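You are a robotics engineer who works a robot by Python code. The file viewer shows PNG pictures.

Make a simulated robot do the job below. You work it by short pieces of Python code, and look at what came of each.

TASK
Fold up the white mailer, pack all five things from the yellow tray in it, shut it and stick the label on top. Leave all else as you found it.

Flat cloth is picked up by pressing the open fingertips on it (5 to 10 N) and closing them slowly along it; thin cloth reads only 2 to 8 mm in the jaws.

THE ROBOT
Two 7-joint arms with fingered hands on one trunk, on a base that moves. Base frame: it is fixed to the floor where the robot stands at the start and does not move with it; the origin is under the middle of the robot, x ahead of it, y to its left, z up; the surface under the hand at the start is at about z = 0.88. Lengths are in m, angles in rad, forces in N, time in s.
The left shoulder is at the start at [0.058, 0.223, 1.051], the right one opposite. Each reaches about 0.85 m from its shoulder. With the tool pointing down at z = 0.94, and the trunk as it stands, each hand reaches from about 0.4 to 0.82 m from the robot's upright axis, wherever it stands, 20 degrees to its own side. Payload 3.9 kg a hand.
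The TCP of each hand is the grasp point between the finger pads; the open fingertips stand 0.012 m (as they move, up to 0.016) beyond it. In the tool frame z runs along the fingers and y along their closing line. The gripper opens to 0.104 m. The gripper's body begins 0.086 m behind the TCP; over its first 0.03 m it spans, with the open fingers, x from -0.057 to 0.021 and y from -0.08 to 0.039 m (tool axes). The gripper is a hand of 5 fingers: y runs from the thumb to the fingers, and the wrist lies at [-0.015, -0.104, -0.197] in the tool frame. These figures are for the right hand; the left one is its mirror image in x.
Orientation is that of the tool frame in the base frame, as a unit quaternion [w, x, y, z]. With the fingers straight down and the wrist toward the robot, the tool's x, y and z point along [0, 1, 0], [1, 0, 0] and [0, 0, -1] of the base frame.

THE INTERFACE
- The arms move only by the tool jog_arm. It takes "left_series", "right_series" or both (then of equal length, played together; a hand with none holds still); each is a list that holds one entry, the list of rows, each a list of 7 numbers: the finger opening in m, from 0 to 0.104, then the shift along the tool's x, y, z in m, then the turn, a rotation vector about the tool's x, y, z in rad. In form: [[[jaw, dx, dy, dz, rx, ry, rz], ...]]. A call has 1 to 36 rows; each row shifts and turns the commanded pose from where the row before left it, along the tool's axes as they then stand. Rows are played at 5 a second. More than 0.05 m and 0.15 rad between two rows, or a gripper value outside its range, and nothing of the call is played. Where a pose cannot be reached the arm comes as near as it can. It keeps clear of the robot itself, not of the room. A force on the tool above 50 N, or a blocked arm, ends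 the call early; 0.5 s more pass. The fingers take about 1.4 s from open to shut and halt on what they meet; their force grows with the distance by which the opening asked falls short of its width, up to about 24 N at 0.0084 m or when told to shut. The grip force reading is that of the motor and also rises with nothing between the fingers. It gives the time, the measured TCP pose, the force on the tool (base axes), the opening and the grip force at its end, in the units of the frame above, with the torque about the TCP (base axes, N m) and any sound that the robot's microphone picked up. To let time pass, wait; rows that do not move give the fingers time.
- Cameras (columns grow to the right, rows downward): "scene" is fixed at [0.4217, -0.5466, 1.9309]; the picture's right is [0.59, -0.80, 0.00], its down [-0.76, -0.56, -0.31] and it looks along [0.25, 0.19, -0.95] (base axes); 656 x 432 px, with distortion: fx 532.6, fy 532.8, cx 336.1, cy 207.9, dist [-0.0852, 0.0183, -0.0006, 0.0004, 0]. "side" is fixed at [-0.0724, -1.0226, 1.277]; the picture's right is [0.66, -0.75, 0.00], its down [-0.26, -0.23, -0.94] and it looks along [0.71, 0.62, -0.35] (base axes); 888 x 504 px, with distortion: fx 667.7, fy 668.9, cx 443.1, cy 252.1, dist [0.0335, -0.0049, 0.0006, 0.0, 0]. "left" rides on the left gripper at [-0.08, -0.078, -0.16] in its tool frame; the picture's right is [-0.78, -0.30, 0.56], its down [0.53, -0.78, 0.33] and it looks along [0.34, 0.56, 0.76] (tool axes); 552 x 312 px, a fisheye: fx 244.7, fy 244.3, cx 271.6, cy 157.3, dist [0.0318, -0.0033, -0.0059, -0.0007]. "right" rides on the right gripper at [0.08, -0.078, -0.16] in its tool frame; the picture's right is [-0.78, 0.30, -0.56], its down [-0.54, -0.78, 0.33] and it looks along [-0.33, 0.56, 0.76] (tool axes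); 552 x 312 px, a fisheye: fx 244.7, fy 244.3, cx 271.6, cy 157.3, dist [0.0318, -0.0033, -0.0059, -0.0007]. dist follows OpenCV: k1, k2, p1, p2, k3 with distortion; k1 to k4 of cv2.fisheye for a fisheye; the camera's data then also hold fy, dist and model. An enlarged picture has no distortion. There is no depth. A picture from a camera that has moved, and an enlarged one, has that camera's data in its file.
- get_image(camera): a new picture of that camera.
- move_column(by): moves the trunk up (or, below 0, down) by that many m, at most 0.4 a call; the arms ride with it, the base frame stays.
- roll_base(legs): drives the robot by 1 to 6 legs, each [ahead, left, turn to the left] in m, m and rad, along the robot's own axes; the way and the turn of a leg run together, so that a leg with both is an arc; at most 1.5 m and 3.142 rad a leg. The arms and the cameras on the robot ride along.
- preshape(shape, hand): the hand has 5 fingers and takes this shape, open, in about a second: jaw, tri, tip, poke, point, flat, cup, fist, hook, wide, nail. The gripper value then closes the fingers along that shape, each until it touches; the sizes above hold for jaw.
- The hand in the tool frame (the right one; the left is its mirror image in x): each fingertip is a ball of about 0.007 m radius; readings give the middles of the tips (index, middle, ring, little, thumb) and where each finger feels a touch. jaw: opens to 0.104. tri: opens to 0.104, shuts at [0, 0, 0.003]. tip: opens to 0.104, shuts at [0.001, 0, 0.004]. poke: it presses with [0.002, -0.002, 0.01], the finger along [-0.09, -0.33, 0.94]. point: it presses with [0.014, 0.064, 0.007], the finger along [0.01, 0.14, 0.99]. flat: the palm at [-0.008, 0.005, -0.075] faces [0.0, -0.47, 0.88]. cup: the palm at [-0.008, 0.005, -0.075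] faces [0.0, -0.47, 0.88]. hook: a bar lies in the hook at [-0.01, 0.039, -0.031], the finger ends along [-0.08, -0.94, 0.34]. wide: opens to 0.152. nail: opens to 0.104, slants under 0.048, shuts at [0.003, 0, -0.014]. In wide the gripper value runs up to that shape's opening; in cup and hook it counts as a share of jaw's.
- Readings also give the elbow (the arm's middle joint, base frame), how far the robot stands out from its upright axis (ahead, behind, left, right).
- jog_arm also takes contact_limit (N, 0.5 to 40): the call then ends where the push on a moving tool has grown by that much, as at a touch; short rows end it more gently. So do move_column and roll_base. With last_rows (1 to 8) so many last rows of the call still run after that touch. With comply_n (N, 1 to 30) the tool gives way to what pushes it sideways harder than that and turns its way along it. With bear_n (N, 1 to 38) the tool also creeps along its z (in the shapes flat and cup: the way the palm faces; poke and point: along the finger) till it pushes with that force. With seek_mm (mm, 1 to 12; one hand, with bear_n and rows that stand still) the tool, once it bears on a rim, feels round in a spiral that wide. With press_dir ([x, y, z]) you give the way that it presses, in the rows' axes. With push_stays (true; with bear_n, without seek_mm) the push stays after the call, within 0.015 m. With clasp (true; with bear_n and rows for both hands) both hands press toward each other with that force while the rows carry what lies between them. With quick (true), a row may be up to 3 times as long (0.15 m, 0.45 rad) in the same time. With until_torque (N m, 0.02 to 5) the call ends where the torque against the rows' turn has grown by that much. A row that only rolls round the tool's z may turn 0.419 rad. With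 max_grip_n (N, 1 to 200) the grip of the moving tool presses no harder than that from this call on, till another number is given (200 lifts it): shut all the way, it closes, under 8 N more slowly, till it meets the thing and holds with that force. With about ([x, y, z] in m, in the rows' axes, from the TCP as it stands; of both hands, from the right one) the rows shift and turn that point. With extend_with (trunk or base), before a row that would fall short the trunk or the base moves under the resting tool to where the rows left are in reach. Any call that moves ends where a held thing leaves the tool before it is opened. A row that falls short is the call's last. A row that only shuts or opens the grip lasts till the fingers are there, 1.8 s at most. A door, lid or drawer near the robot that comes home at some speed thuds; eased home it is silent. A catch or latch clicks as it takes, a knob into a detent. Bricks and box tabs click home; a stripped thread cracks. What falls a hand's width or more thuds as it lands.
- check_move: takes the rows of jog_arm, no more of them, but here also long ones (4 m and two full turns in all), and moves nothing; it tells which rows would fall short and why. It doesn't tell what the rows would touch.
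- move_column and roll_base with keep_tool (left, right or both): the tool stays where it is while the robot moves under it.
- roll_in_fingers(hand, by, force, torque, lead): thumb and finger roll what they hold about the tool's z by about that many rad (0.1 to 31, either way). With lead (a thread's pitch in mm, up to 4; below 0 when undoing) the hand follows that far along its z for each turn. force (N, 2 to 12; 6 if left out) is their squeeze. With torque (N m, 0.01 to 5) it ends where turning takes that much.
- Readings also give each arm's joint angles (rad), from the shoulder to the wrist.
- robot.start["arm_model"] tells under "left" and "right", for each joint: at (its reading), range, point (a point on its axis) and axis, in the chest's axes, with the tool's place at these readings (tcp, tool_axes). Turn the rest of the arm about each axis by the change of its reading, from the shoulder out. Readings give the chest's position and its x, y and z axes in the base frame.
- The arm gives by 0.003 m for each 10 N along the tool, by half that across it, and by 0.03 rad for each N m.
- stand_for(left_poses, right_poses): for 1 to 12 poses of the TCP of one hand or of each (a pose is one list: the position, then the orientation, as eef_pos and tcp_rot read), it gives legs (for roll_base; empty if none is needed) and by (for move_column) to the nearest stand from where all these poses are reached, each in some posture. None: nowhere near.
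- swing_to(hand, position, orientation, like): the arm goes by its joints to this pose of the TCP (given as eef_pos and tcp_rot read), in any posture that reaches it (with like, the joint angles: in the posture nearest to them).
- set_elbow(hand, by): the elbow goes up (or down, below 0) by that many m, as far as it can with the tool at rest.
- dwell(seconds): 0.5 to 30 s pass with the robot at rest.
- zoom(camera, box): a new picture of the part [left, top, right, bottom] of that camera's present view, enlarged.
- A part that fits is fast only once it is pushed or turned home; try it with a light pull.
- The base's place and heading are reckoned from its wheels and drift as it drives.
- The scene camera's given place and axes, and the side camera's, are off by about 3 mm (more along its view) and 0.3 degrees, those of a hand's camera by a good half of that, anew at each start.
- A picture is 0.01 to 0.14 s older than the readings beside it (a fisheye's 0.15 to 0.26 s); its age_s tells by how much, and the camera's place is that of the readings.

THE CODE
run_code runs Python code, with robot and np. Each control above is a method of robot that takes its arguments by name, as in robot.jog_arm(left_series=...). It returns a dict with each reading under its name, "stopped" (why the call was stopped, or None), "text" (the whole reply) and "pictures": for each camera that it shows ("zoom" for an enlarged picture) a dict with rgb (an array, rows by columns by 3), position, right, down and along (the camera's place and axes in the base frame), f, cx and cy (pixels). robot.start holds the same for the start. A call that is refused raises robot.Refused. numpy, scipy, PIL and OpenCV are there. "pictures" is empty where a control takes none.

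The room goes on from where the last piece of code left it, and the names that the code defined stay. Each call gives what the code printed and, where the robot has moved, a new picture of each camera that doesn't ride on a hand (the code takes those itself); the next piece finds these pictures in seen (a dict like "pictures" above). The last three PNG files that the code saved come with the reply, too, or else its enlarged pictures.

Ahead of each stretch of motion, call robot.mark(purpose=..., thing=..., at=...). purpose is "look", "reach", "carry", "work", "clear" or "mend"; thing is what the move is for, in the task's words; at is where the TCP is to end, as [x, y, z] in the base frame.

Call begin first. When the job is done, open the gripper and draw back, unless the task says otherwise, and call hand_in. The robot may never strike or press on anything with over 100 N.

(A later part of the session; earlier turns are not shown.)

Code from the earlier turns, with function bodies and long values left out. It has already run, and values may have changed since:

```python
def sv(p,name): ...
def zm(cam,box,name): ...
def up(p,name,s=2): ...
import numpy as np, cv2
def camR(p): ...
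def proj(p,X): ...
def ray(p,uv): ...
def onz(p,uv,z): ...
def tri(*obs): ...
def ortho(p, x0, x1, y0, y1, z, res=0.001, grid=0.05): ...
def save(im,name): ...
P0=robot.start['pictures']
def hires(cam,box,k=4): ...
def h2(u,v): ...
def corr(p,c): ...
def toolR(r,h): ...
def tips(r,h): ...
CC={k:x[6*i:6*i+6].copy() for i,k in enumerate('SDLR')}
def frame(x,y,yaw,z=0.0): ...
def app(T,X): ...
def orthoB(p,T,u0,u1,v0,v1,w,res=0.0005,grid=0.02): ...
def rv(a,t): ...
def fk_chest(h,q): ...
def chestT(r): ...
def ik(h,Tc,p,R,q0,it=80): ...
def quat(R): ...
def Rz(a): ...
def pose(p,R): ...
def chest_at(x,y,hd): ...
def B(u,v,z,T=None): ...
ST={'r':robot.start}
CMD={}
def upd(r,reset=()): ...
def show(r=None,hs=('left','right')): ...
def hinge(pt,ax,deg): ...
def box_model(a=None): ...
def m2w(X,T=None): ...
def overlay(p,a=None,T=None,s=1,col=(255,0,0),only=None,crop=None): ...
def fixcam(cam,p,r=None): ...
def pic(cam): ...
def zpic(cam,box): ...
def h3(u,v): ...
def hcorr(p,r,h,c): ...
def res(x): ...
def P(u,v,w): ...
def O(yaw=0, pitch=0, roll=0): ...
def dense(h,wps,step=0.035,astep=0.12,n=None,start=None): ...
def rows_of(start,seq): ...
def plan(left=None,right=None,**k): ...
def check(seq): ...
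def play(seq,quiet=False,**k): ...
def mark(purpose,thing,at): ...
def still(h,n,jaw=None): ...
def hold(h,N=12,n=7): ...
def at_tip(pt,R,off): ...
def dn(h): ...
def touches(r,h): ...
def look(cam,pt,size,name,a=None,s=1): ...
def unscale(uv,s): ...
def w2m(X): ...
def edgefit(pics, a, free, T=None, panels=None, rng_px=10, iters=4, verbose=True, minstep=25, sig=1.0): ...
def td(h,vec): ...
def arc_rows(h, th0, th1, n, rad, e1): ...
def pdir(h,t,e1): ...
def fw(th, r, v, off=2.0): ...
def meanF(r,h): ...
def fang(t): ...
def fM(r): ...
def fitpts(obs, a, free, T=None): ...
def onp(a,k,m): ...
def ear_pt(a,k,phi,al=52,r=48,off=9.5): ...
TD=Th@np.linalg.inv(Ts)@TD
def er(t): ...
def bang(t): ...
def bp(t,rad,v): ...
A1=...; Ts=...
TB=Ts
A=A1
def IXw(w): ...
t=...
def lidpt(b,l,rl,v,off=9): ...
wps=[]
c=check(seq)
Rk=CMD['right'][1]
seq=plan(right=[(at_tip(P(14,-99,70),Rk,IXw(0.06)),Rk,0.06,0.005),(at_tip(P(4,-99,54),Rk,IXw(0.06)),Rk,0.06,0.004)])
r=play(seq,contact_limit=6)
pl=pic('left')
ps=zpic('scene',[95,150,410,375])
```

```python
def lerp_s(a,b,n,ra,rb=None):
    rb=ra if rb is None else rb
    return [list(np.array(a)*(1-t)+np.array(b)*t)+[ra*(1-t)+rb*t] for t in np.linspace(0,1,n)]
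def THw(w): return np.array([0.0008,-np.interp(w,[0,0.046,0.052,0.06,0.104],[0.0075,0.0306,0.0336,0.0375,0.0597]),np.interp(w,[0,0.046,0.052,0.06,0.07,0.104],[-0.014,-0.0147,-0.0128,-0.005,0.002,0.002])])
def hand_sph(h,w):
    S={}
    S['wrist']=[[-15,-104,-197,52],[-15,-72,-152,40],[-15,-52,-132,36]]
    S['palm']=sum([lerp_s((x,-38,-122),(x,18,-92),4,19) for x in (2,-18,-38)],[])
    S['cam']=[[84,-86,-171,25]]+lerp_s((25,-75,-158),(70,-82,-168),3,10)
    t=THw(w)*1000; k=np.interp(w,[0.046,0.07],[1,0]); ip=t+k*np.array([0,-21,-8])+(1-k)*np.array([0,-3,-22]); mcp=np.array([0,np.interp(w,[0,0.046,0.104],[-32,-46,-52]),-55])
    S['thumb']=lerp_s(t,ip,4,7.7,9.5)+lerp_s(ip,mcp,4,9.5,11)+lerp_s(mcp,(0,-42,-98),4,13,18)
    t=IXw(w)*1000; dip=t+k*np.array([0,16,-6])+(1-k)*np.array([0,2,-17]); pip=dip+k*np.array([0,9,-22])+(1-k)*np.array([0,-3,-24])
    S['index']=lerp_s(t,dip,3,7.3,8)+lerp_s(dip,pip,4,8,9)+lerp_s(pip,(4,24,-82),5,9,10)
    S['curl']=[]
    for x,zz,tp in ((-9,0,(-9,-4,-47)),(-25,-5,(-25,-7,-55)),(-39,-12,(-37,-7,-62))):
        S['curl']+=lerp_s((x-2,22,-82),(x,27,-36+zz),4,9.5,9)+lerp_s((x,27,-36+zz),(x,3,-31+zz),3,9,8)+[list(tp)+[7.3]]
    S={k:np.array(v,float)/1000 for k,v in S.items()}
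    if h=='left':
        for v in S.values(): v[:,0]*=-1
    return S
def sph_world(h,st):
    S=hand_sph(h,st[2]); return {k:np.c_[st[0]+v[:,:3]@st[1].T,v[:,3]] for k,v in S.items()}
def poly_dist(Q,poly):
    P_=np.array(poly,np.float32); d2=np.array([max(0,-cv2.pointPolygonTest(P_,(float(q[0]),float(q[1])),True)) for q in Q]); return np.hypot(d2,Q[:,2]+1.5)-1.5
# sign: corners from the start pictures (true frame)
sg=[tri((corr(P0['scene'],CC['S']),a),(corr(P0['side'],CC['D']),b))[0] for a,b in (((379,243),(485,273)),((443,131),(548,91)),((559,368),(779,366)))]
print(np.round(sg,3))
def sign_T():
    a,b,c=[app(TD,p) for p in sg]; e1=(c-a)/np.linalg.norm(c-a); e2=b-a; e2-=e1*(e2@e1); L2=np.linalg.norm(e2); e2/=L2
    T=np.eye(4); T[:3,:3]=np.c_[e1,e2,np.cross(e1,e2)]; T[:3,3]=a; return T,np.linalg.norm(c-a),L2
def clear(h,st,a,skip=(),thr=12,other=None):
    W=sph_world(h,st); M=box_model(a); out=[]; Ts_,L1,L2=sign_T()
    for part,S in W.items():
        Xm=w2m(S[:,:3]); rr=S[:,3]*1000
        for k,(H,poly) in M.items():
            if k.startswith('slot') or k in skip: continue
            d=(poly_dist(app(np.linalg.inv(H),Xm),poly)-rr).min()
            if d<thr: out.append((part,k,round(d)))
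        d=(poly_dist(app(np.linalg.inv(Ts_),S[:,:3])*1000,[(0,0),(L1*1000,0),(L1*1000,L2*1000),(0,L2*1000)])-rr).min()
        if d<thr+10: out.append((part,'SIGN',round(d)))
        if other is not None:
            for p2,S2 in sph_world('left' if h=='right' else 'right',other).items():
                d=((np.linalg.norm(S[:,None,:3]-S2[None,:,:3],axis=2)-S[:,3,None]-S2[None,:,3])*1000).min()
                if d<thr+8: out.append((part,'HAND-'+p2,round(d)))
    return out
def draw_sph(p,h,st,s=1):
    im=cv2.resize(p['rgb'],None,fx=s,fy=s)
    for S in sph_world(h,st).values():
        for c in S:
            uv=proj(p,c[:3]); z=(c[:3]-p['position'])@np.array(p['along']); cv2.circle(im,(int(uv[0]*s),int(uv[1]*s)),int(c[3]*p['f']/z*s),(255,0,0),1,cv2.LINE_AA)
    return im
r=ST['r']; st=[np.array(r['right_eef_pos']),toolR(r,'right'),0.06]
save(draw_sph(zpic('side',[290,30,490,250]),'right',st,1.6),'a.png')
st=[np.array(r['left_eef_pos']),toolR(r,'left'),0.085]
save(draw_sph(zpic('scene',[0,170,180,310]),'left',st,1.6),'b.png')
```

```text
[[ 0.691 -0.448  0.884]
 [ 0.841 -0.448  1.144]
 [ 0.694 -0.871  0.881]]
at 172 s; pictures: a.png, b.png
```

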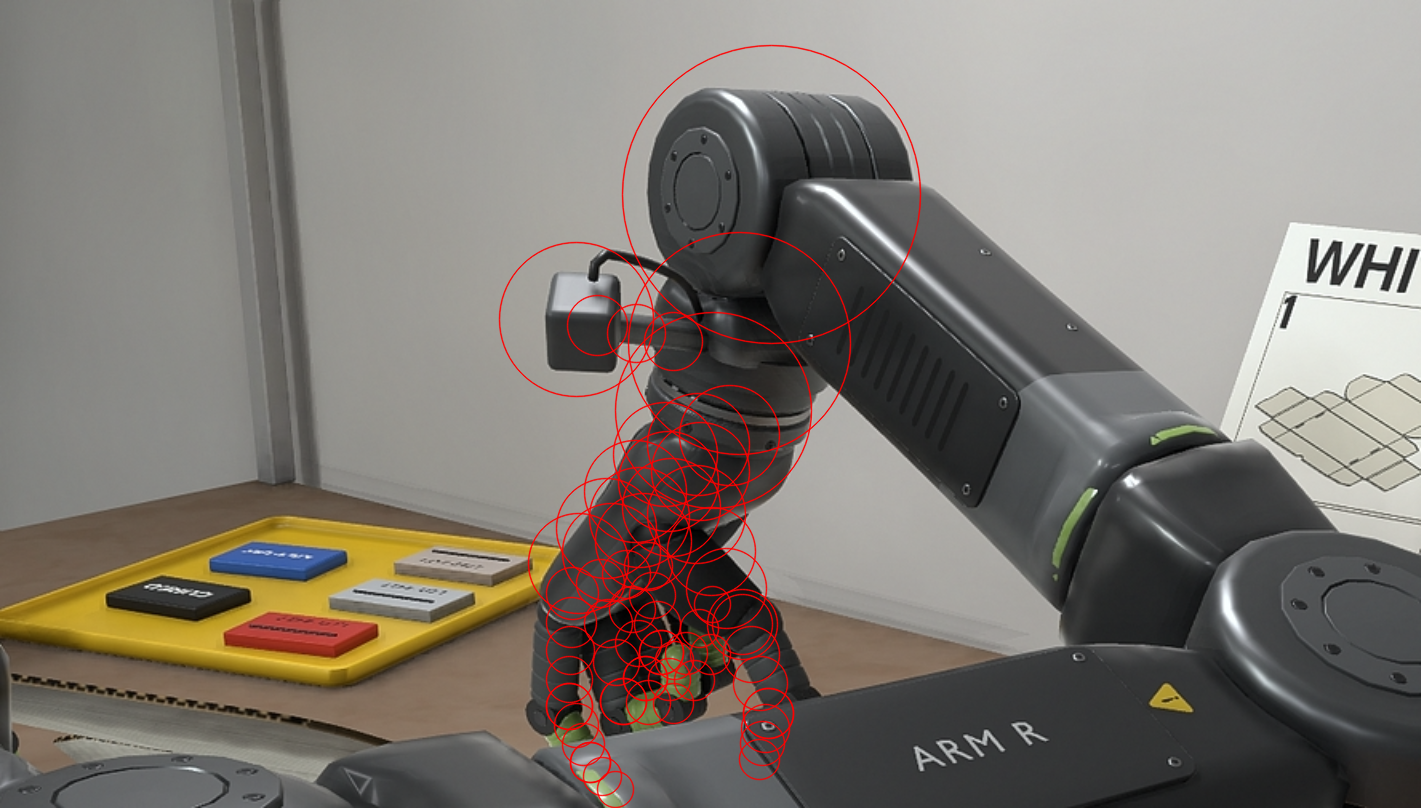

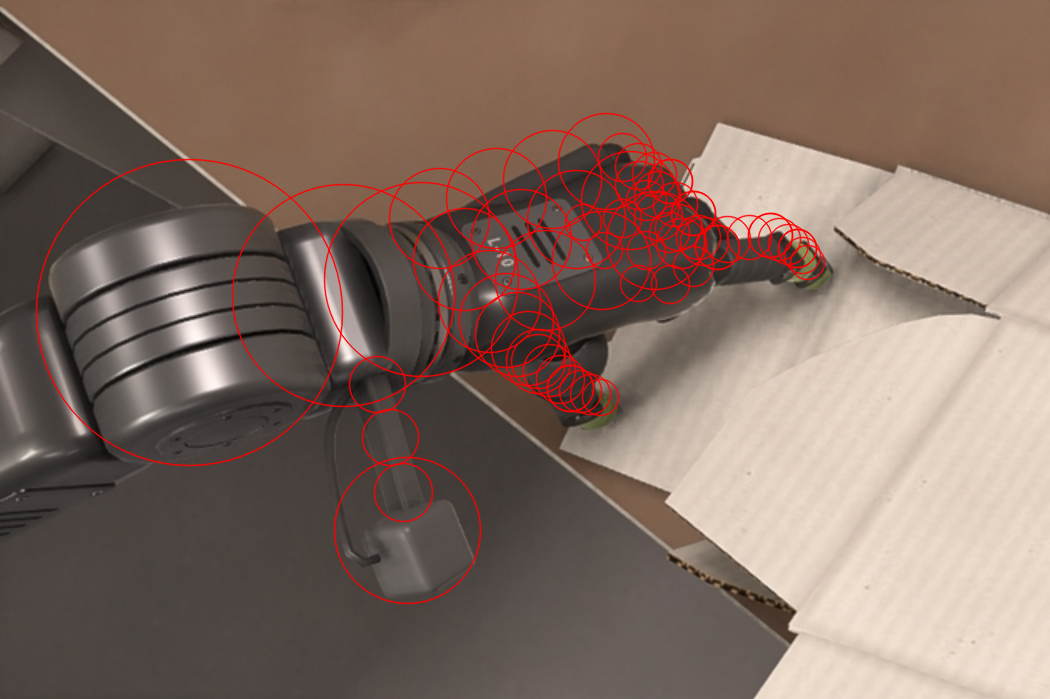

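```python
def hand_sph(h,w):
    S={}
    S['wrist']=[[-15,-104,-197,50],[-15,-72,-152,39],[-13,-52,-132,35]]
    S['palm']=sum([lerp_s((x,-38,-122),(x,18,-92),4,19) for x in (3,-17,-37)],[])
    S['cam']=[[84,-86,-171,24]]+lerp_s((25,-75,-158),(70,-82,-168),3,10)
    t=THw(w)*1000; k=np.interp(w,[0.046,0.06,0.085],[1,0.75,0]); ip=t+k*np.array([1,-21,-8])+(1-k)*np.array([1,-3,-22]); mcp=np.array([4,np.interp(w,[0,0.046,0.104],[-32,-48,-52]),-55])
    S['thumb']=lerp_s(t,ip,4,7.7,9.5)+lerp_s(ip,mcp,4,9.5,11)+lerp_s(mcp,(5,-42,-98),4,13,18)
    t=IXw(w)*1000; dip=t+k*np.array([0,16,-6])+(1-k)*np.array([0,2,-17]); pip=dip+k*np.array([0,10,-21])+(1-k)*np.array([0,-2,-24])
    S['index']=lerp_s(t,dip,3,7.3,8)+lerp_s(dip,pip,4,8,9)+lerp_s(pip,(7,26,-82),5,9,10)
    S['curl']=[]
    for x,zz,tp in ((-9,0,(-9,-4,-47)),(-25,-5,(-25,-7,-55)),(-39,-12,(-37,-7,-62))):
        S['curl']+=lerp_s((x-2,22,-82),(x,27,-34+zz),4,9.5,9)+lerp_s((x,27,-34+zz),(x,3,-30+zz),3,9,8)+[list(tp)+[7.3]]
    S={k:np.array(v,float)/1000 for k,v in S.items()}
    if h=='left':
        for v in S.values(): v[:,0]*=-1
    return S
TB=TB@frame(0,0.25,0)@frame(0,0,np.radians(-1.3))@frame(0,-0.25,0); du=TB[:3,0]; dv=TB[:3,1]
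CMD['right'][2]=0.06
wps=[]; aa=[]
for b,l,rl,v,yw,pt in ((122,26,10,-98,80,-20),(105,27,2,-100,78,-18),(88,27,-5,-106,75,-14),(72,27,-10,-125,70,-10),(62,27,-14,-160,62,-5)):
    Rk=O(yw,pt,0); tp=lidpt(b,l if rl>0 else 0,rl,v); wps.append((at_tip(tp,Rk,IXw(0.06)),Rk,0.06,0.016)); print(np.round(w2m(tp)),clear('right',wps[-1],dict(A,b=max(b,76),lid=27)))
seq=plan(right=wps); c=check(seq)
```

```text
[ 36. -98.  78.] [('index', 'b', 5), ('index', 'lid', 0), ('index', 'wr', 11)]
[  67. -100.   82.] [('thumb', 'wr', 7), ('index', 'b', 0), ('index', 'lid', 0), ('index', 'wr', 9)]
[  93. -106.   72.] [('thumb', 'wr', -1), ('index', 'b', 0), ('index', 'lid', 1), ('index', 'ebr', 10), ('index', 'wr', 7)]
[ 111. -125.   61.] [('wrist', 'wr', -6), ('palm', 'lid', 7), ('palm', 'wr', -4), ('thumb', 'ebr', 8), ('thumb', 'wr', -15), ('index', 'b', 5), ('index', 'lid', 7), ('index', 'ebr', 5), ('index', 'wr', 9), ('curl', 'wr', 6)]
[ 120. -160.   51.] [('palm', 'wr', 1)]
9 rows; every row is in reach
right fingertips at the last pose, as now bent (base frame): [[0.647, -0.394, 0.935], [0.65, -0.432, 0.98], [0.665, -0.437, 0.988], [0.676, -0.439, 0.996], [0.635, -0.468, 0.942]]
at 172 s; pictures: scene, side
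```

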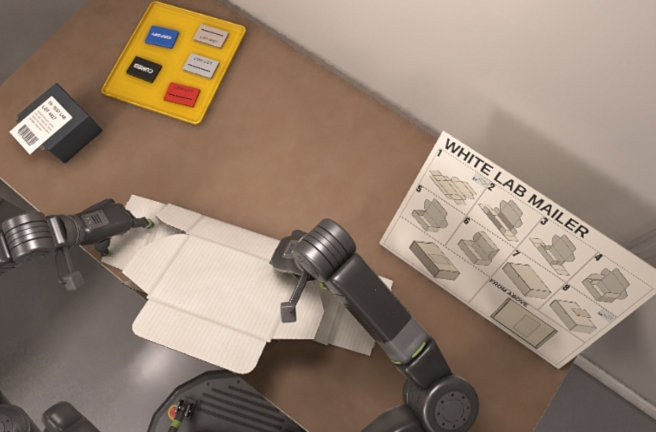

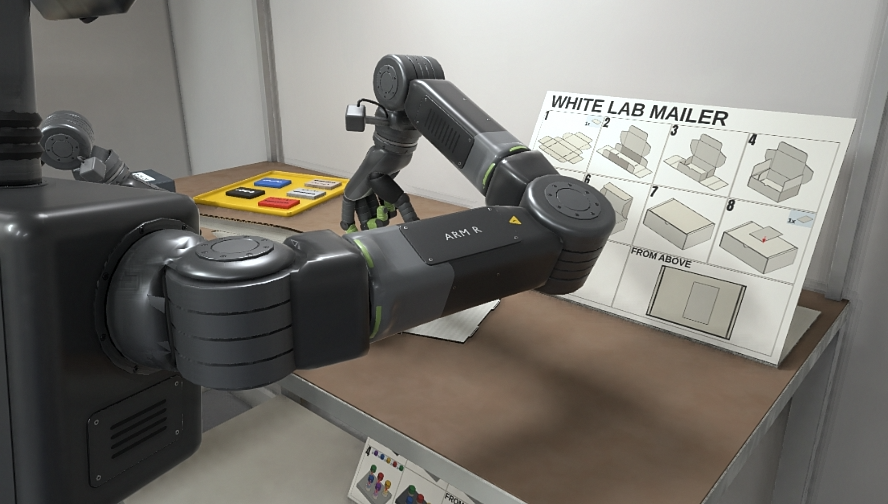

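```python
wps=[]
for b,l,rl,v,yw,pt in ((122,26,10,-99,82,-18),(105,27,2,-102,85,-14),(88,27,-5,-110,87,-8),(72,27,-10,-130,87,-2),(60,27,-14,-165,78,4)):
    Rk=O(yw,pt,0); tp=lidpt(b,l if rl>0 else 0,rl,v); wps.append((at_tip(tp,Rk,IXw(0.06)),Rk,0.06,0.016)); print(np.round(w2m(tp)),clear('right',wps[-1],dict(A,b=max(b,74),lid=27)))
seq=plan(right=wps); c=check(seq)
if 'every row' in c['text']:
    mark('clear','white mailer back wall',wps[-1][0])
    r=play(seq); print(touches(r,'right'))
    pl=pic('left'); ps=zpic('scene',[95,110,410,375]); pr=pic('right')
    A.update(b=74,lid=25)
    Ts,A1=edgefit([ps],A,['x','y','yaw'],panels=['il','ir','slotr1','slotr-1','slotl-1','slotl1'],rng_px=10,iters=6)
    save(overlay(ps,A,Ts,s=2),'a.png'); save(overlay(pl,A,Ts,s=2),'b.png'); save(overlay(pr,A,Ts,s=2),'c.png')
```

```text
[ 36. -99.  78.] [('index', 'b', 5), ('index', 'lid', 0), ('index', 'wr', 10)]
[  67. -102.   82.] [('index', 'b', 0), ('index', 'lid', 0), ('index', 'wr', 7)]
[  93. -110.   72.] [('thumb', 'ebr', 5), ('index', 'b', 0), ('index', 'lid', 0), ('index', 'ebr', 7), ('index', 'wr', 5)]
[ 111. -130.   61.] [('palm', 'wr', -1), ('thumb', 'ebr', 3), ('thumb', 'wr', 7), ('index', 'b', -1), ('index', 'lid', -1), ('index', 'ebr', 1), ('index', 'wr', 0), ('curl', 'wr', 10)]
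[ 122. -165.   50.] [('palm', 'wr', 4), ('index', 'wr', 8)]
10 rows; every row is in reach
right fingertips at the last pose, as now bent (base frame): [[0.65, -0.399, 0.933], [0.664, -0.441, 0.972], [0.68, -0.443, 0.98], [0.691, -0.443, 0.987], [0.658, -0.473, 0.929]]
t 174.0 stopped None
  | right joints allow a turn about the tool's z of: [4.014, -1.222]
right uvz [ 113.5 -199.7  926.9] F [ 0.5 -1.  -0.8] w 0.0604 gf 0.1 nail q [ 1.5   0.79 -0.96  1.38  1.83 -1.47 -0.79] cmd-meas [ 1.2 -0.8 -1.6] 0.3
    idx [ 121.  -164.3  934.1] mid [ 120.6 -208.4  974.3] thumb [ 105.9 -236.2  929.9] {}
{}
{'x': 0.4829, 'y': -0.282, 'yaw': 17.9852} n 113 inl 111 med 0.36
at 174 s; pictures: scene, side, a.png, b.png, c.png
```

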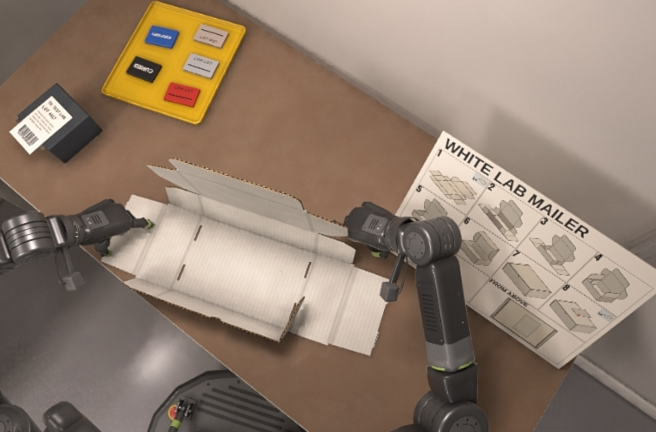

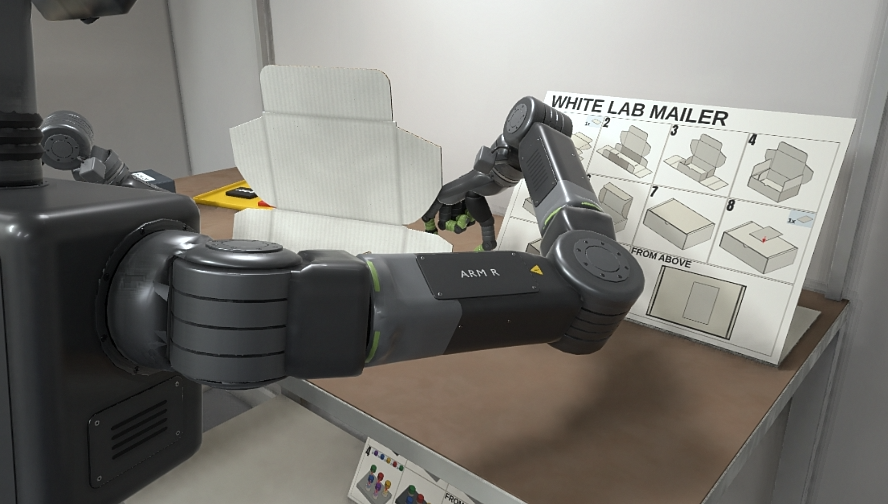

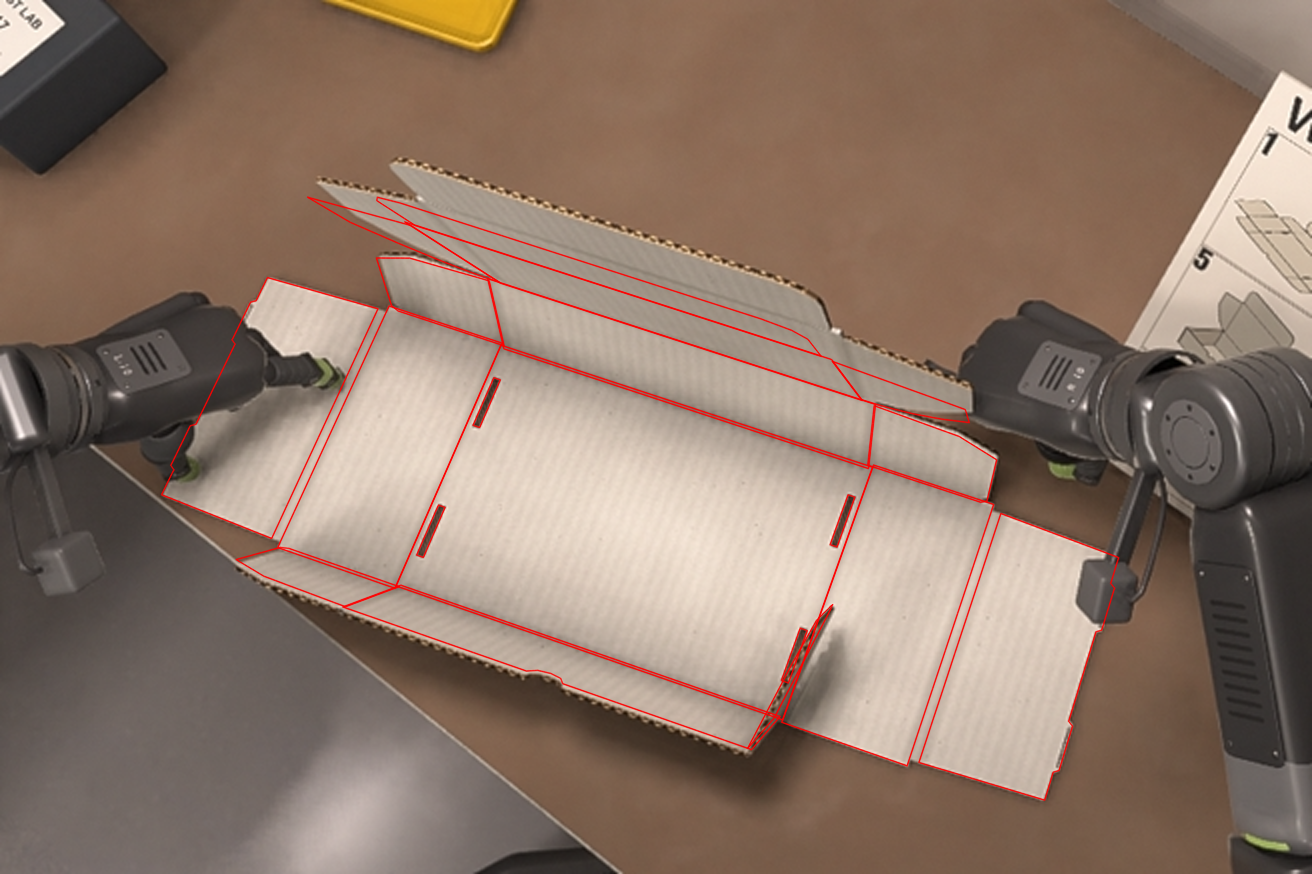

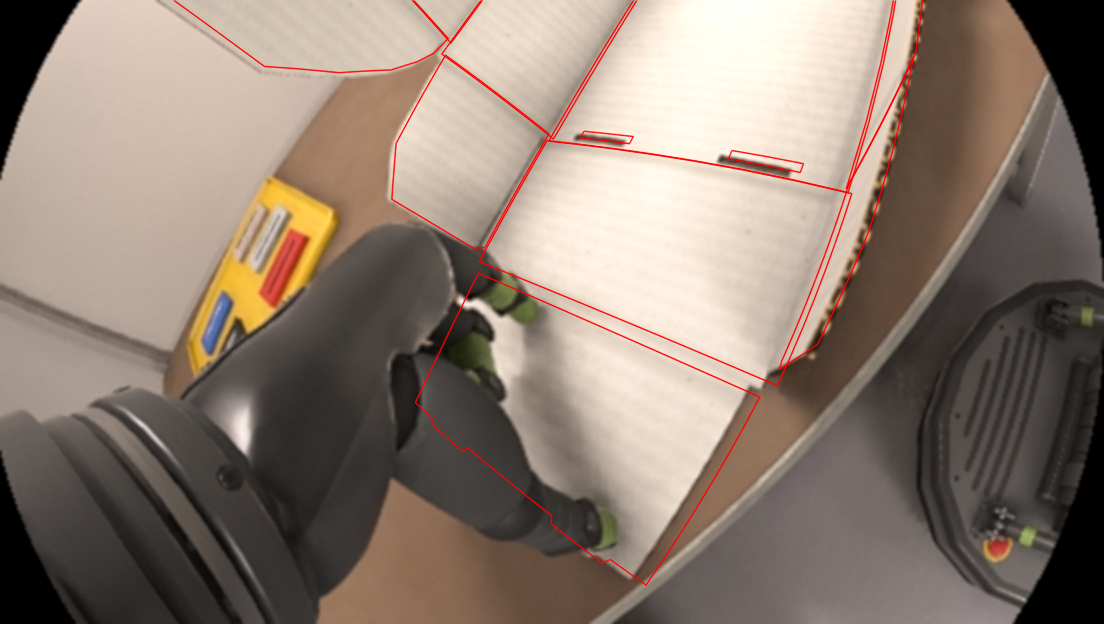

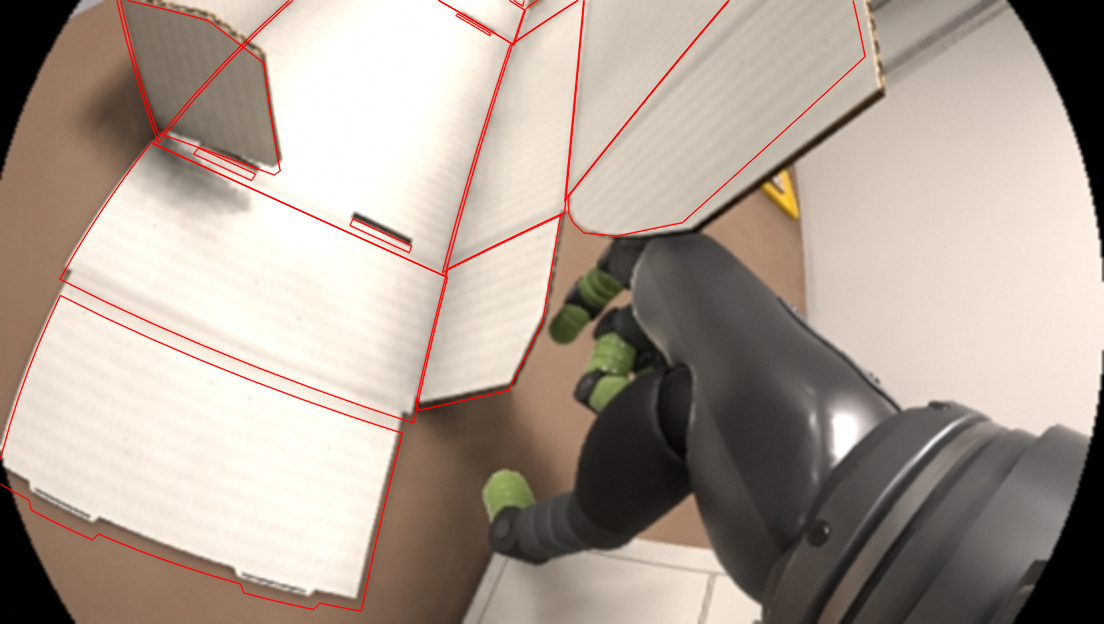

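```python
A.update(b=73,lid=18,f=69)
Th,_=edgefit([pl,pr],A,['x','y','yaw'],T=Ts@frame(0.002,0.003,0),panels=['il','ir','slotr1','slotl-1','slotl1'],rng_px=6,iters=5,sig=0.7)
print(w2m(Ts[:3,3]),w2m(Th[:3,3]))
TD=Th@np.linalg.inv(Ts)@TD; TB=Th; du=TB[:3,0]; dv=TB[:3,1]
ps=zpic('scene',[95,110,410,375])
_,A=edgefit([ps],A,['lid','f'],panels=['tuck','f','efl'],rng_px=8,iters=5)
save(overlay(pl,A,s=2),'b.png'); save(overlay(pr,A,s=2),'c.png'); save(overlay(ps,A,s=2),'a.png')
upd(ST['r'],['right']); CMD['right'][2]=0.06
wps=[]
for ph,b,al,yw,pt in ((-10,73,63,62,6),(12,76,64,58,6),(35,84,64,58,4),(60,86,63,60,0),(85,80,62,62,-8),(110,74,60,60,-16),(135,71,58,54,-22),(155,69,58,48,-24),(170,68,58,45,-25)):
    a=dict(A,b=b); Rk=O(yw,pt,np.interp(ph,[60,150],[0,-14])); tp=ear_pt(a,'ebr',ph,al,21,9.5); wps.append((at_tip(tp,Rk,IXw(0.06)),Rk,0.06,0.012))
    print(ph,np.round(w2m(tp)),clear('right',wps[-1],dict(a,ebr=max(ph,0)),thr=6))
seq=plan(right=wps); c=check(seq)
```

```text
{'x': 0.4829, 'y': -0.2759, 'yaw': 17.0478} n 93 inl 77 med 0.5
[  -1.17802553   -1.5334638  -882.        ] [ 7.54691613e-01  4.25883049e+00 -8.82000000e+02]
{'lid': 21.6509, 'f': 68.3194} n 117 inl 114 med 0.48
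-10 [ 107. -183.   13.] [('thumb', 'ir', -2), ('index', 'ebr', -9), ('curl', 'ebr', -1)]
12 [  83. -187.   20.] [('thumb', 'ir', 5), ('index', 'ebr', -11), ('curl', 'ebr', -3)]
35 [  55. -180.   22.] [('index', 'ebr', -7)]
60 [  33. -162.   23.] [('index', 'ebr', -10)]
85 [  25. -137.   30.] [('index', 'ebr', -7)]
110 [  30. -111.   35.] [('index', 'ebr', -7), ('curl', 'ebr', 2)]
135 [ 43. -88.  34.] [('index', 'ebr', -6), ('curl', 'ebr', -2)]
155 [ 58. -74.  30.] [('palm', 'lid', 5), ('index', 'ebr', -8), ('curl', 'ebr', -3)]
170 [ 71. -67.  25.] [('palm', 'lid', -8), ('index', 'b', 1), ('index', 'ebr', -9), ('curl', 'b', 1), ('curl', 'lid', -3), ('curl', 'ebr', -5)]
22 rows; every row is in reach
right fingertips at the last pose, as now bent (base frame): [[0.572, -0.319, 0.907], [0.562, -0.335, 0.963], [0.575, -0.339, 0.975], [0.584, -0.341, 0.984], [0.54, -0.379, 0.94]]
at 174 s; pictures: scene, side, b.png, c.png, a.png
```

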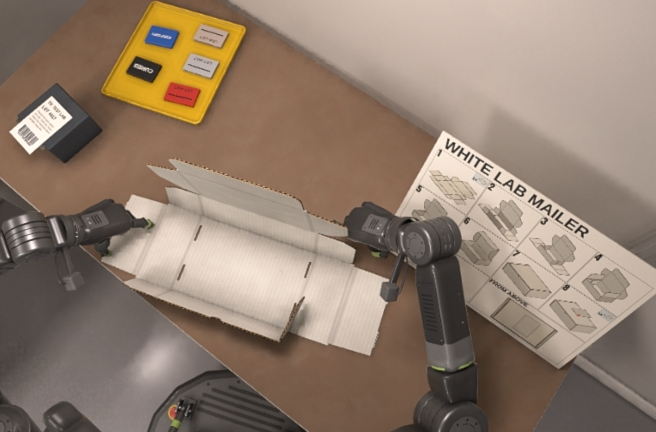

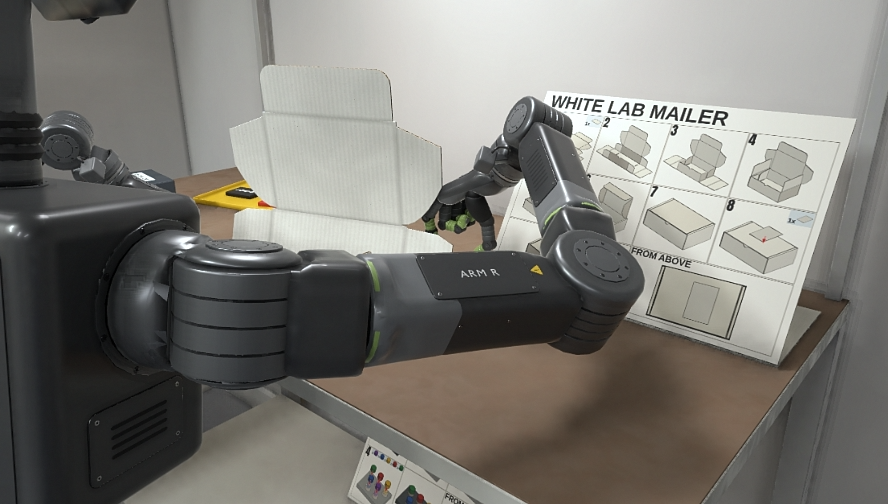

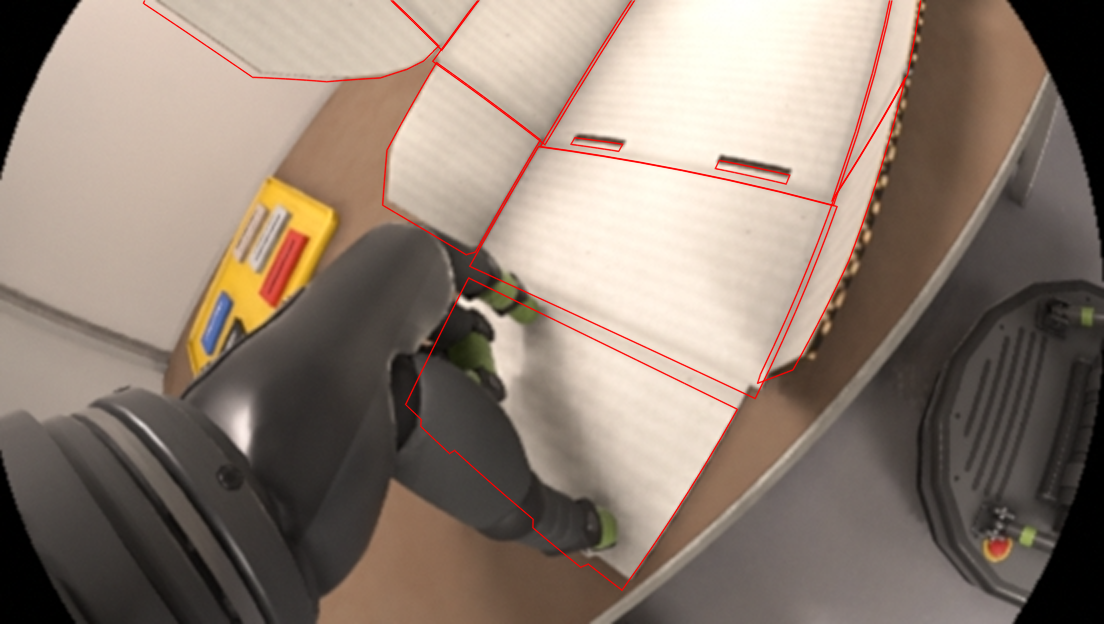

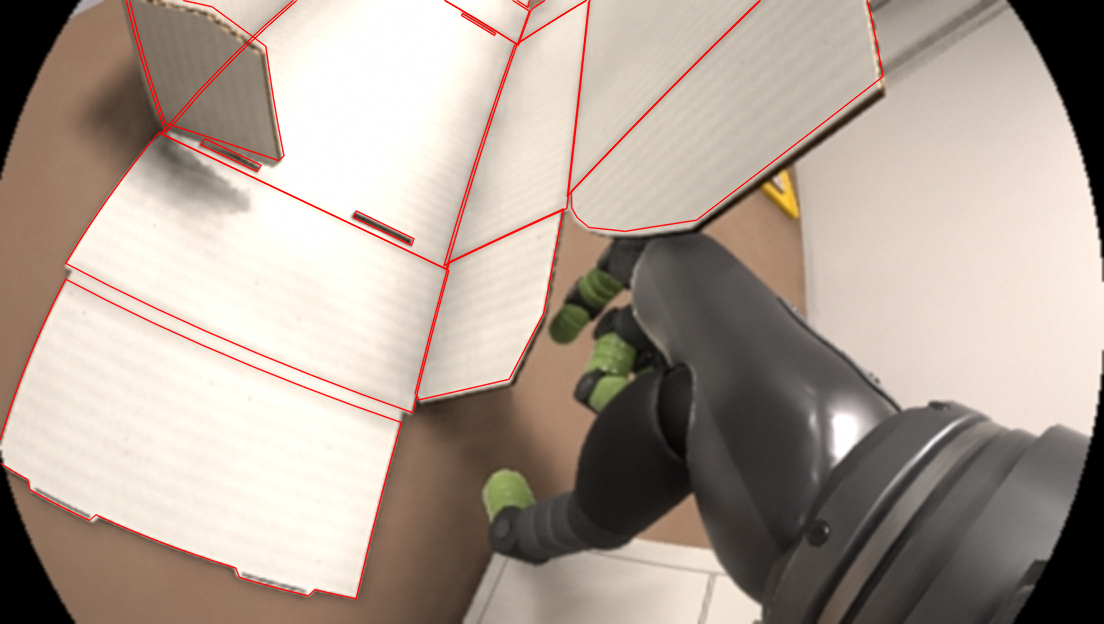

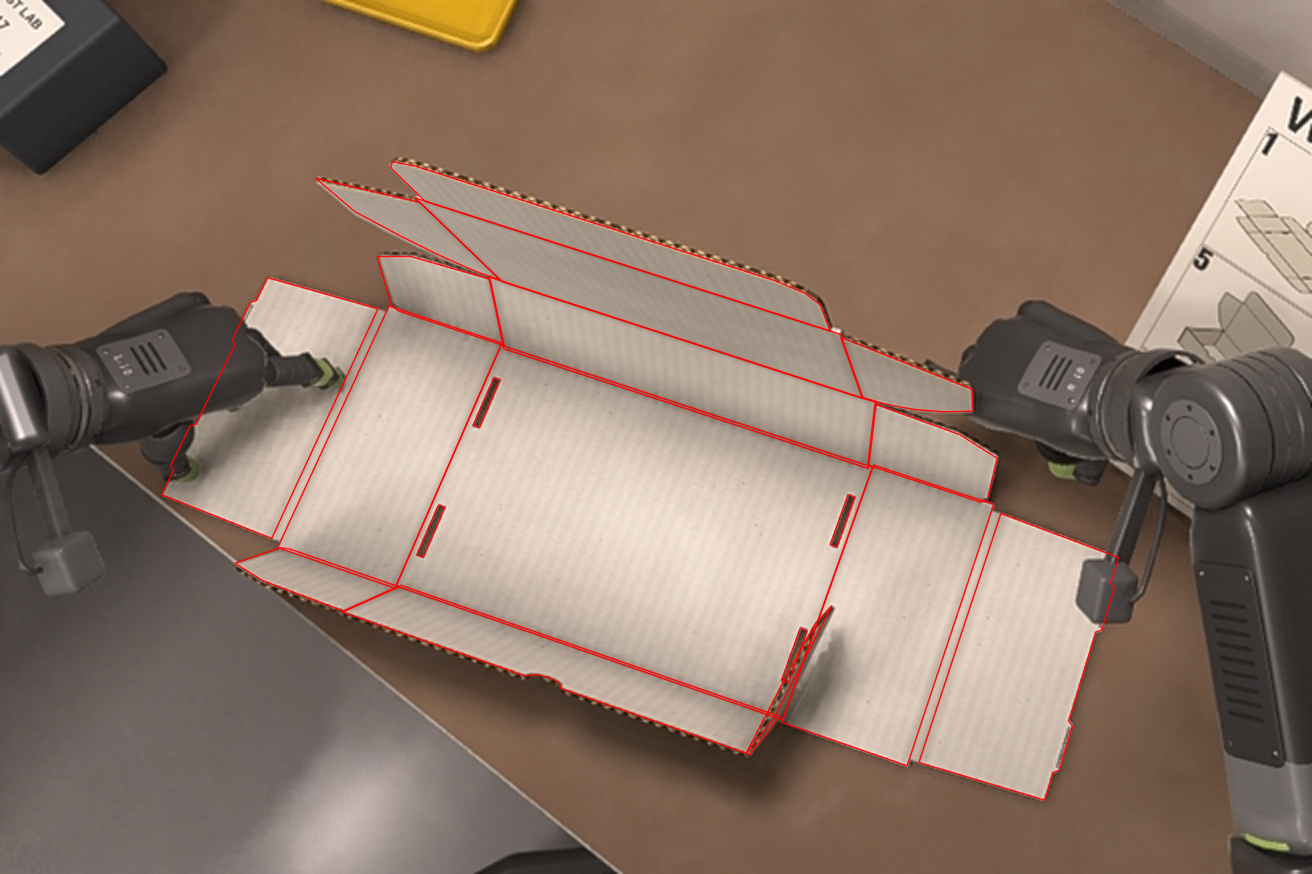

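```python
Tn=TB@frame(0,-0.0015,np.radians(0.25)); TD=Tn@np.linalg.inv(TB)@TD; TB=Tn; du=TB[:3,0]; dv=TB[:3,1]
wps=[]
for ph,b,al,rr,w,yw,pt,rl in ((-10,73,66,24,0.064,84,1,18),(10,76,66,22,0.068,84,0,22),(32,82,66,20,0.076,84,-1,20),(58,84,65,20,0.09,82,-2,12),(85,79,63,20,0.104,78,-4,2),(110,73,61,20,0.104,70,-6,-8),(135,70,60,20,0.104,62,-7,-16),(152,68,60,20,0.104,56,-7,-22),(166,67,60,20,0.104,54,-7,-26)):
    a=dict(A,b=b); Rk=O(yw,pt,rl); tp=ear_pt(a,'ebr',ph,al,rr,9.5); wps.append((at_tip(tp,Rk,IXw(w)),Rk,w,0.012))
    print(ph,np.round(w2m(tp)),np.round(w2m(wps[-1][0]+Rk@THw(w))),clear('right',wps[-1],dict(a,ebr=max(ph,0)),thr=6))
seq=plan(right=wps); c=check(seq)
```

```text
-10 [ 108. -186.   15.] [ 100. -263.   15.] [('wrist', 'SIGN', -3), ('palm', 'SIGN', 3), ('curl', 'SIGN', 9)]
10 [  85. -189.   20.] [  76. -271.   21.] [('wrist', 'SIGN', 7), ('index', 'ebr', 1)]
32 [  58. -184.   22.] [  48. -273.   24.] [('index', 'ebr', 0)]
58 [  34. -165.   24.] [  19. -268.   27.] [('index', 'ebr', -1)]
85 [  25. -137.   30.] [   0. -252.   38.] [('index', 'ebr', -4)]
110 [  29. -111.   35.] [ -11. -221.   48.] [('index', 'ebr', -2)]
135 [ 42. -87.  34.] [ -13. -190.   48.] [('index', 'ebr', 1)]
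152 [ 55. -74.  31.] [ -10. -171.   45.] [('thumb', 'efr', 4), ('index', 'ebr', 1)]
166 [ 67. -67.  26.] [  -1. -161.   40.] [('thumb', 'efr', 3), ('index', 'ebr', 1)]
21 rows; every row is in reach
right fingertips at the last pose, as now bent (base frame): [[0.559, -0.34, 0.916], [0.538, -0.37, 0.963], [0.548, -0.375, 0.977], [0.555, -0.376, 0.988], [0.535, -0.41, 0.926]]
at 174 s; pictures: scene, side
```

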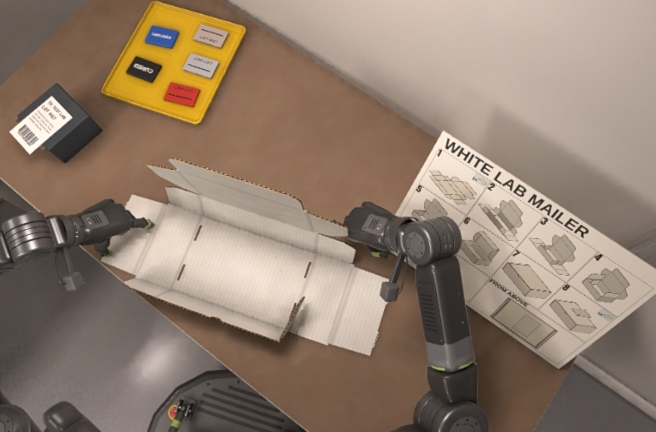

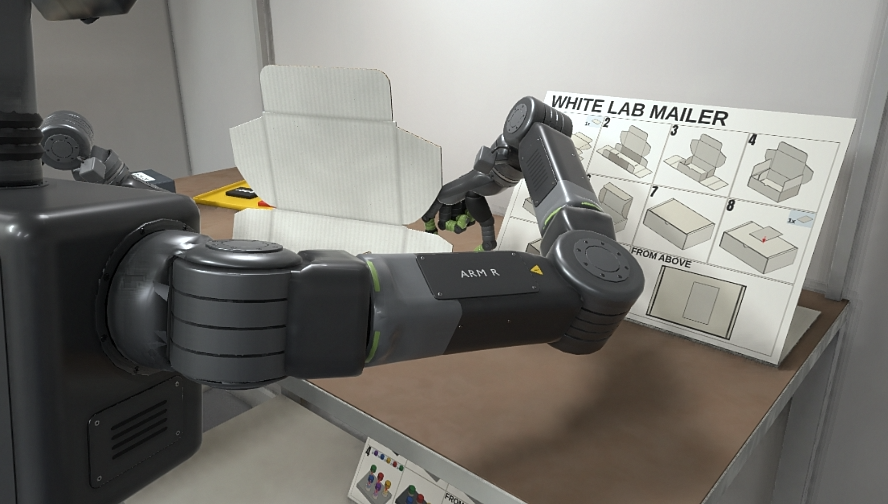

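```python
wps=[]; bad=False
for ph,b,al,rr,w,yw,pt,rl in ((-6,75,66,26,0.064,78,1,8),(10,78,66,22,0.068,80,0,15),(32,83,66,20,0.076,83,-1,20),(58,84,65,20,0.09,82,-2,12),(85,79,63,20,0.104,78,-4,2),(110,73,61,20,0.104,71,-6,-8),(135,70,60,20,0.104,64,-7,-16),(152,68,60,20,0.104,60,-7,-22),(168,67,60,20,0.104,58,-7,-26)):
    a=dict(A,b=b); Rk=O(yw,pt,rl); tp=ear_pt(a,'ebr',ph,al,rr,9.5); wps.append((at_tip(tp,Rk,IXw(w)),Rk,w,0.012))
seq=plan(right=wps); c=check(seq)
sg_=[x for s in seq['right'] for x in clear('right',s,A,thr=10) if x[1]=='SIGN']; print(sg_)
if 'every row' in c['text'] and all(x[2]>12 for x in sg_):
    mark('work','white mailer back right ear',wps[-1][0])
    r=play({'right':seq['right'][:9]}); print(touches(r,'right'))
    save(overlay(pic('right'),dict(A,b=84,ebr=50),s=2),'c.png')
```

```text
20 rows; every row is in reach
right fingertips at the last pose, as now bent (base frame): [[0.562, -0.339, 0.915], [0.543, -0.371, 0.962], [0.553, -0.375, 0.976], [0.56, -0.376, 0.988], [0.542, -0.411, 0.926]]
[]
t 176.2 stopped None
  | right joints allow a turn about the tool's z of: [3.84, -1.396]
right uvz [  35.8 -222.4  907.2] F [ 0.2 -1.1 -0.2] w 0.0868 gf 0.1 nail q [ 1.44  0.87 -0.96  1.48  1.95 -1.65 -0.66] cmd-meas [-0.4  2.3  0.8] 0.1
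    idx [  41.2 -171.   902.4] mid [  56.  -227.8  951.2] thumb [  28.7 -272.8  906. ] {'right_touch': [[0.0043, 0.059, 0.0019], None, None, None, None]}
{'idx': [39.1, -163.3, 22.7]}
at 176 s; pictures: scene, side, c.png
```

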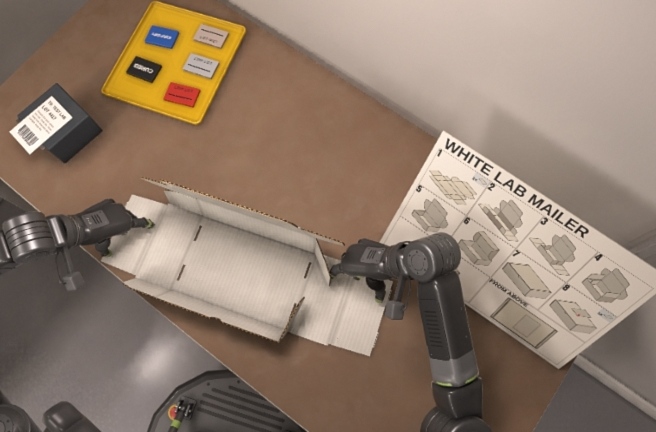

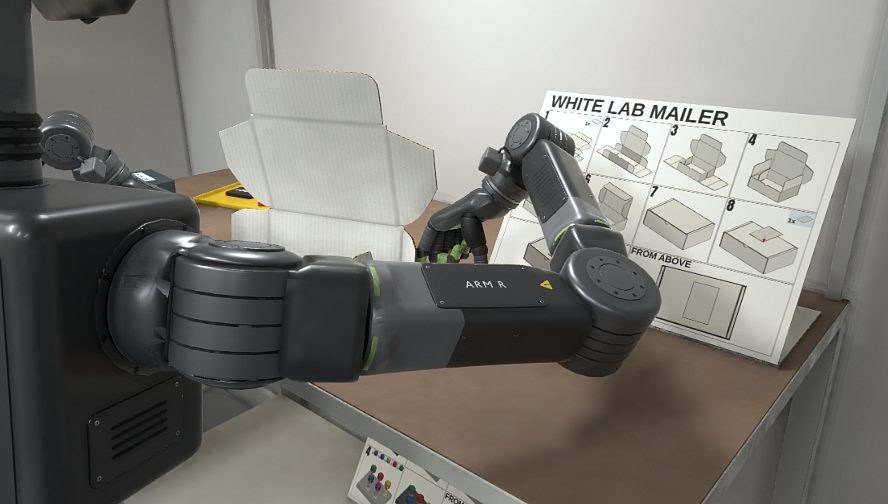

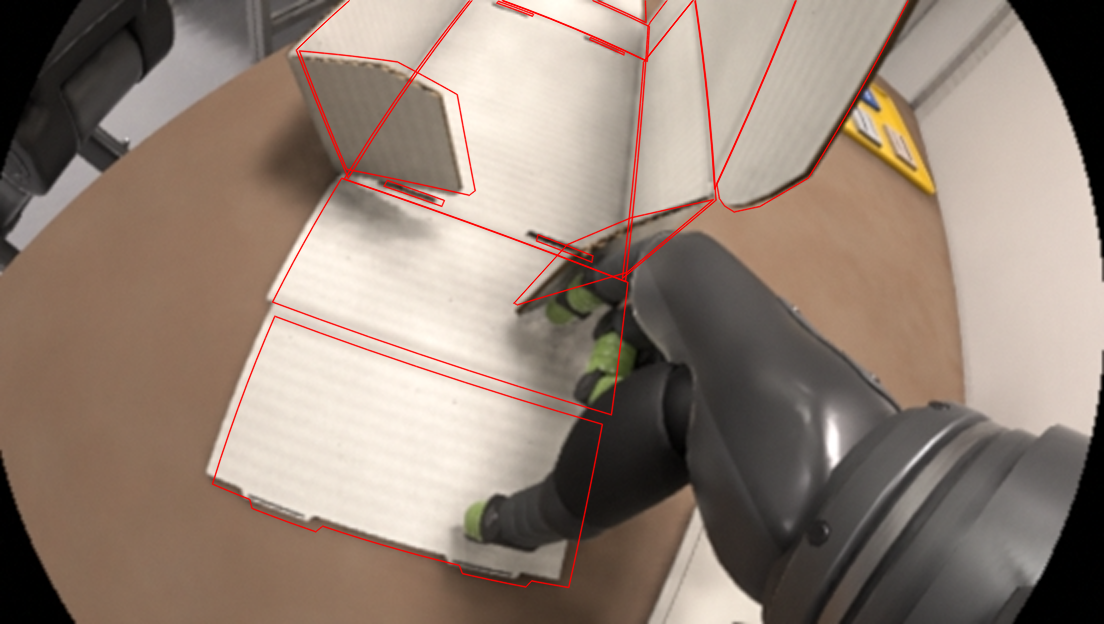

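```python
r=play({'right':seq['right'][9:]}); print(touches(r,'right'))
save(overlay(pic('right'),dict(A,b=70,ebr=165),s=2),'c.png')
wps=[]
for ph,b,al,rr,w,yw,pt,rl in ((135,71,60,22,0.104,62,-7,-16),(100,73,61,24,0.104,64,-5,-10),(65,73,66,30,0.1,62,-2,-8)):
    a=dict(A,b=b); Rk=O(yw,pt,rl); tp=ear_pt(a,'ebr',ph,al,rr,9.5); wps.append((at_tip(tp,Rk,IXw(w)),Rk,w,0.018))
mark('clear','white mailer back right ear',wps[-1][0])
r=play(plan(right=wps)); print(touches(r,'right'))
pr=pic('right'); save(overlay(pr,dict(A,b=73,ebr=85),s=2),'b.png')
ps=zpic('scene',[95,110,410,375]); save(overlay(ps,dict(A,b=73,ebr=85),s=2),'a.png')
```

```text
t 179.1 stopped None
  | right joints allow a turn about the tool's z of: [2.443, -3.316]
right uvz [  40.2 -115.5  915.3] F [-0.6 -0.2 -0.5] w 0.0927 gf 0.1 nail q [ 1.55  0.74 -1.15  2.13  1.07 -1.49  0.14] cmd-meas [-1.5  1.2  1.3] 0.2
    idx [ 72.7 -64.8 907.4] mid [  30.3 -107.3  962.2] thumb [  10.  -165.2  920.1] {'right_touch': [[-0.005, 0.0682, 0.0054], None, None, None, None]}
{'idx': [81.7, -61.9, 22.5]}
t 180.9 stopped None
  | right joints allow a turn about the tool's z of: [2.793, -2.967]
right uvz [  11.3 -210.1  929. ] F [ 0.2 -0.1  0.5] w 0.0962 gf 0.3 nail q [ 1.44  1.11 -0.94  2.05  1.59 -1.32 -0.19] cmd-meas [-0.2  1.5  0.5] 0.5
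    idx [  37.  -162.4  924. ] mid [  12.1 -213.4  977.6] thumb [ -15.5 -262.3  929.2] {}
{}
at 181 s; pictures: scene, side, c.png, b.png, a.png
```

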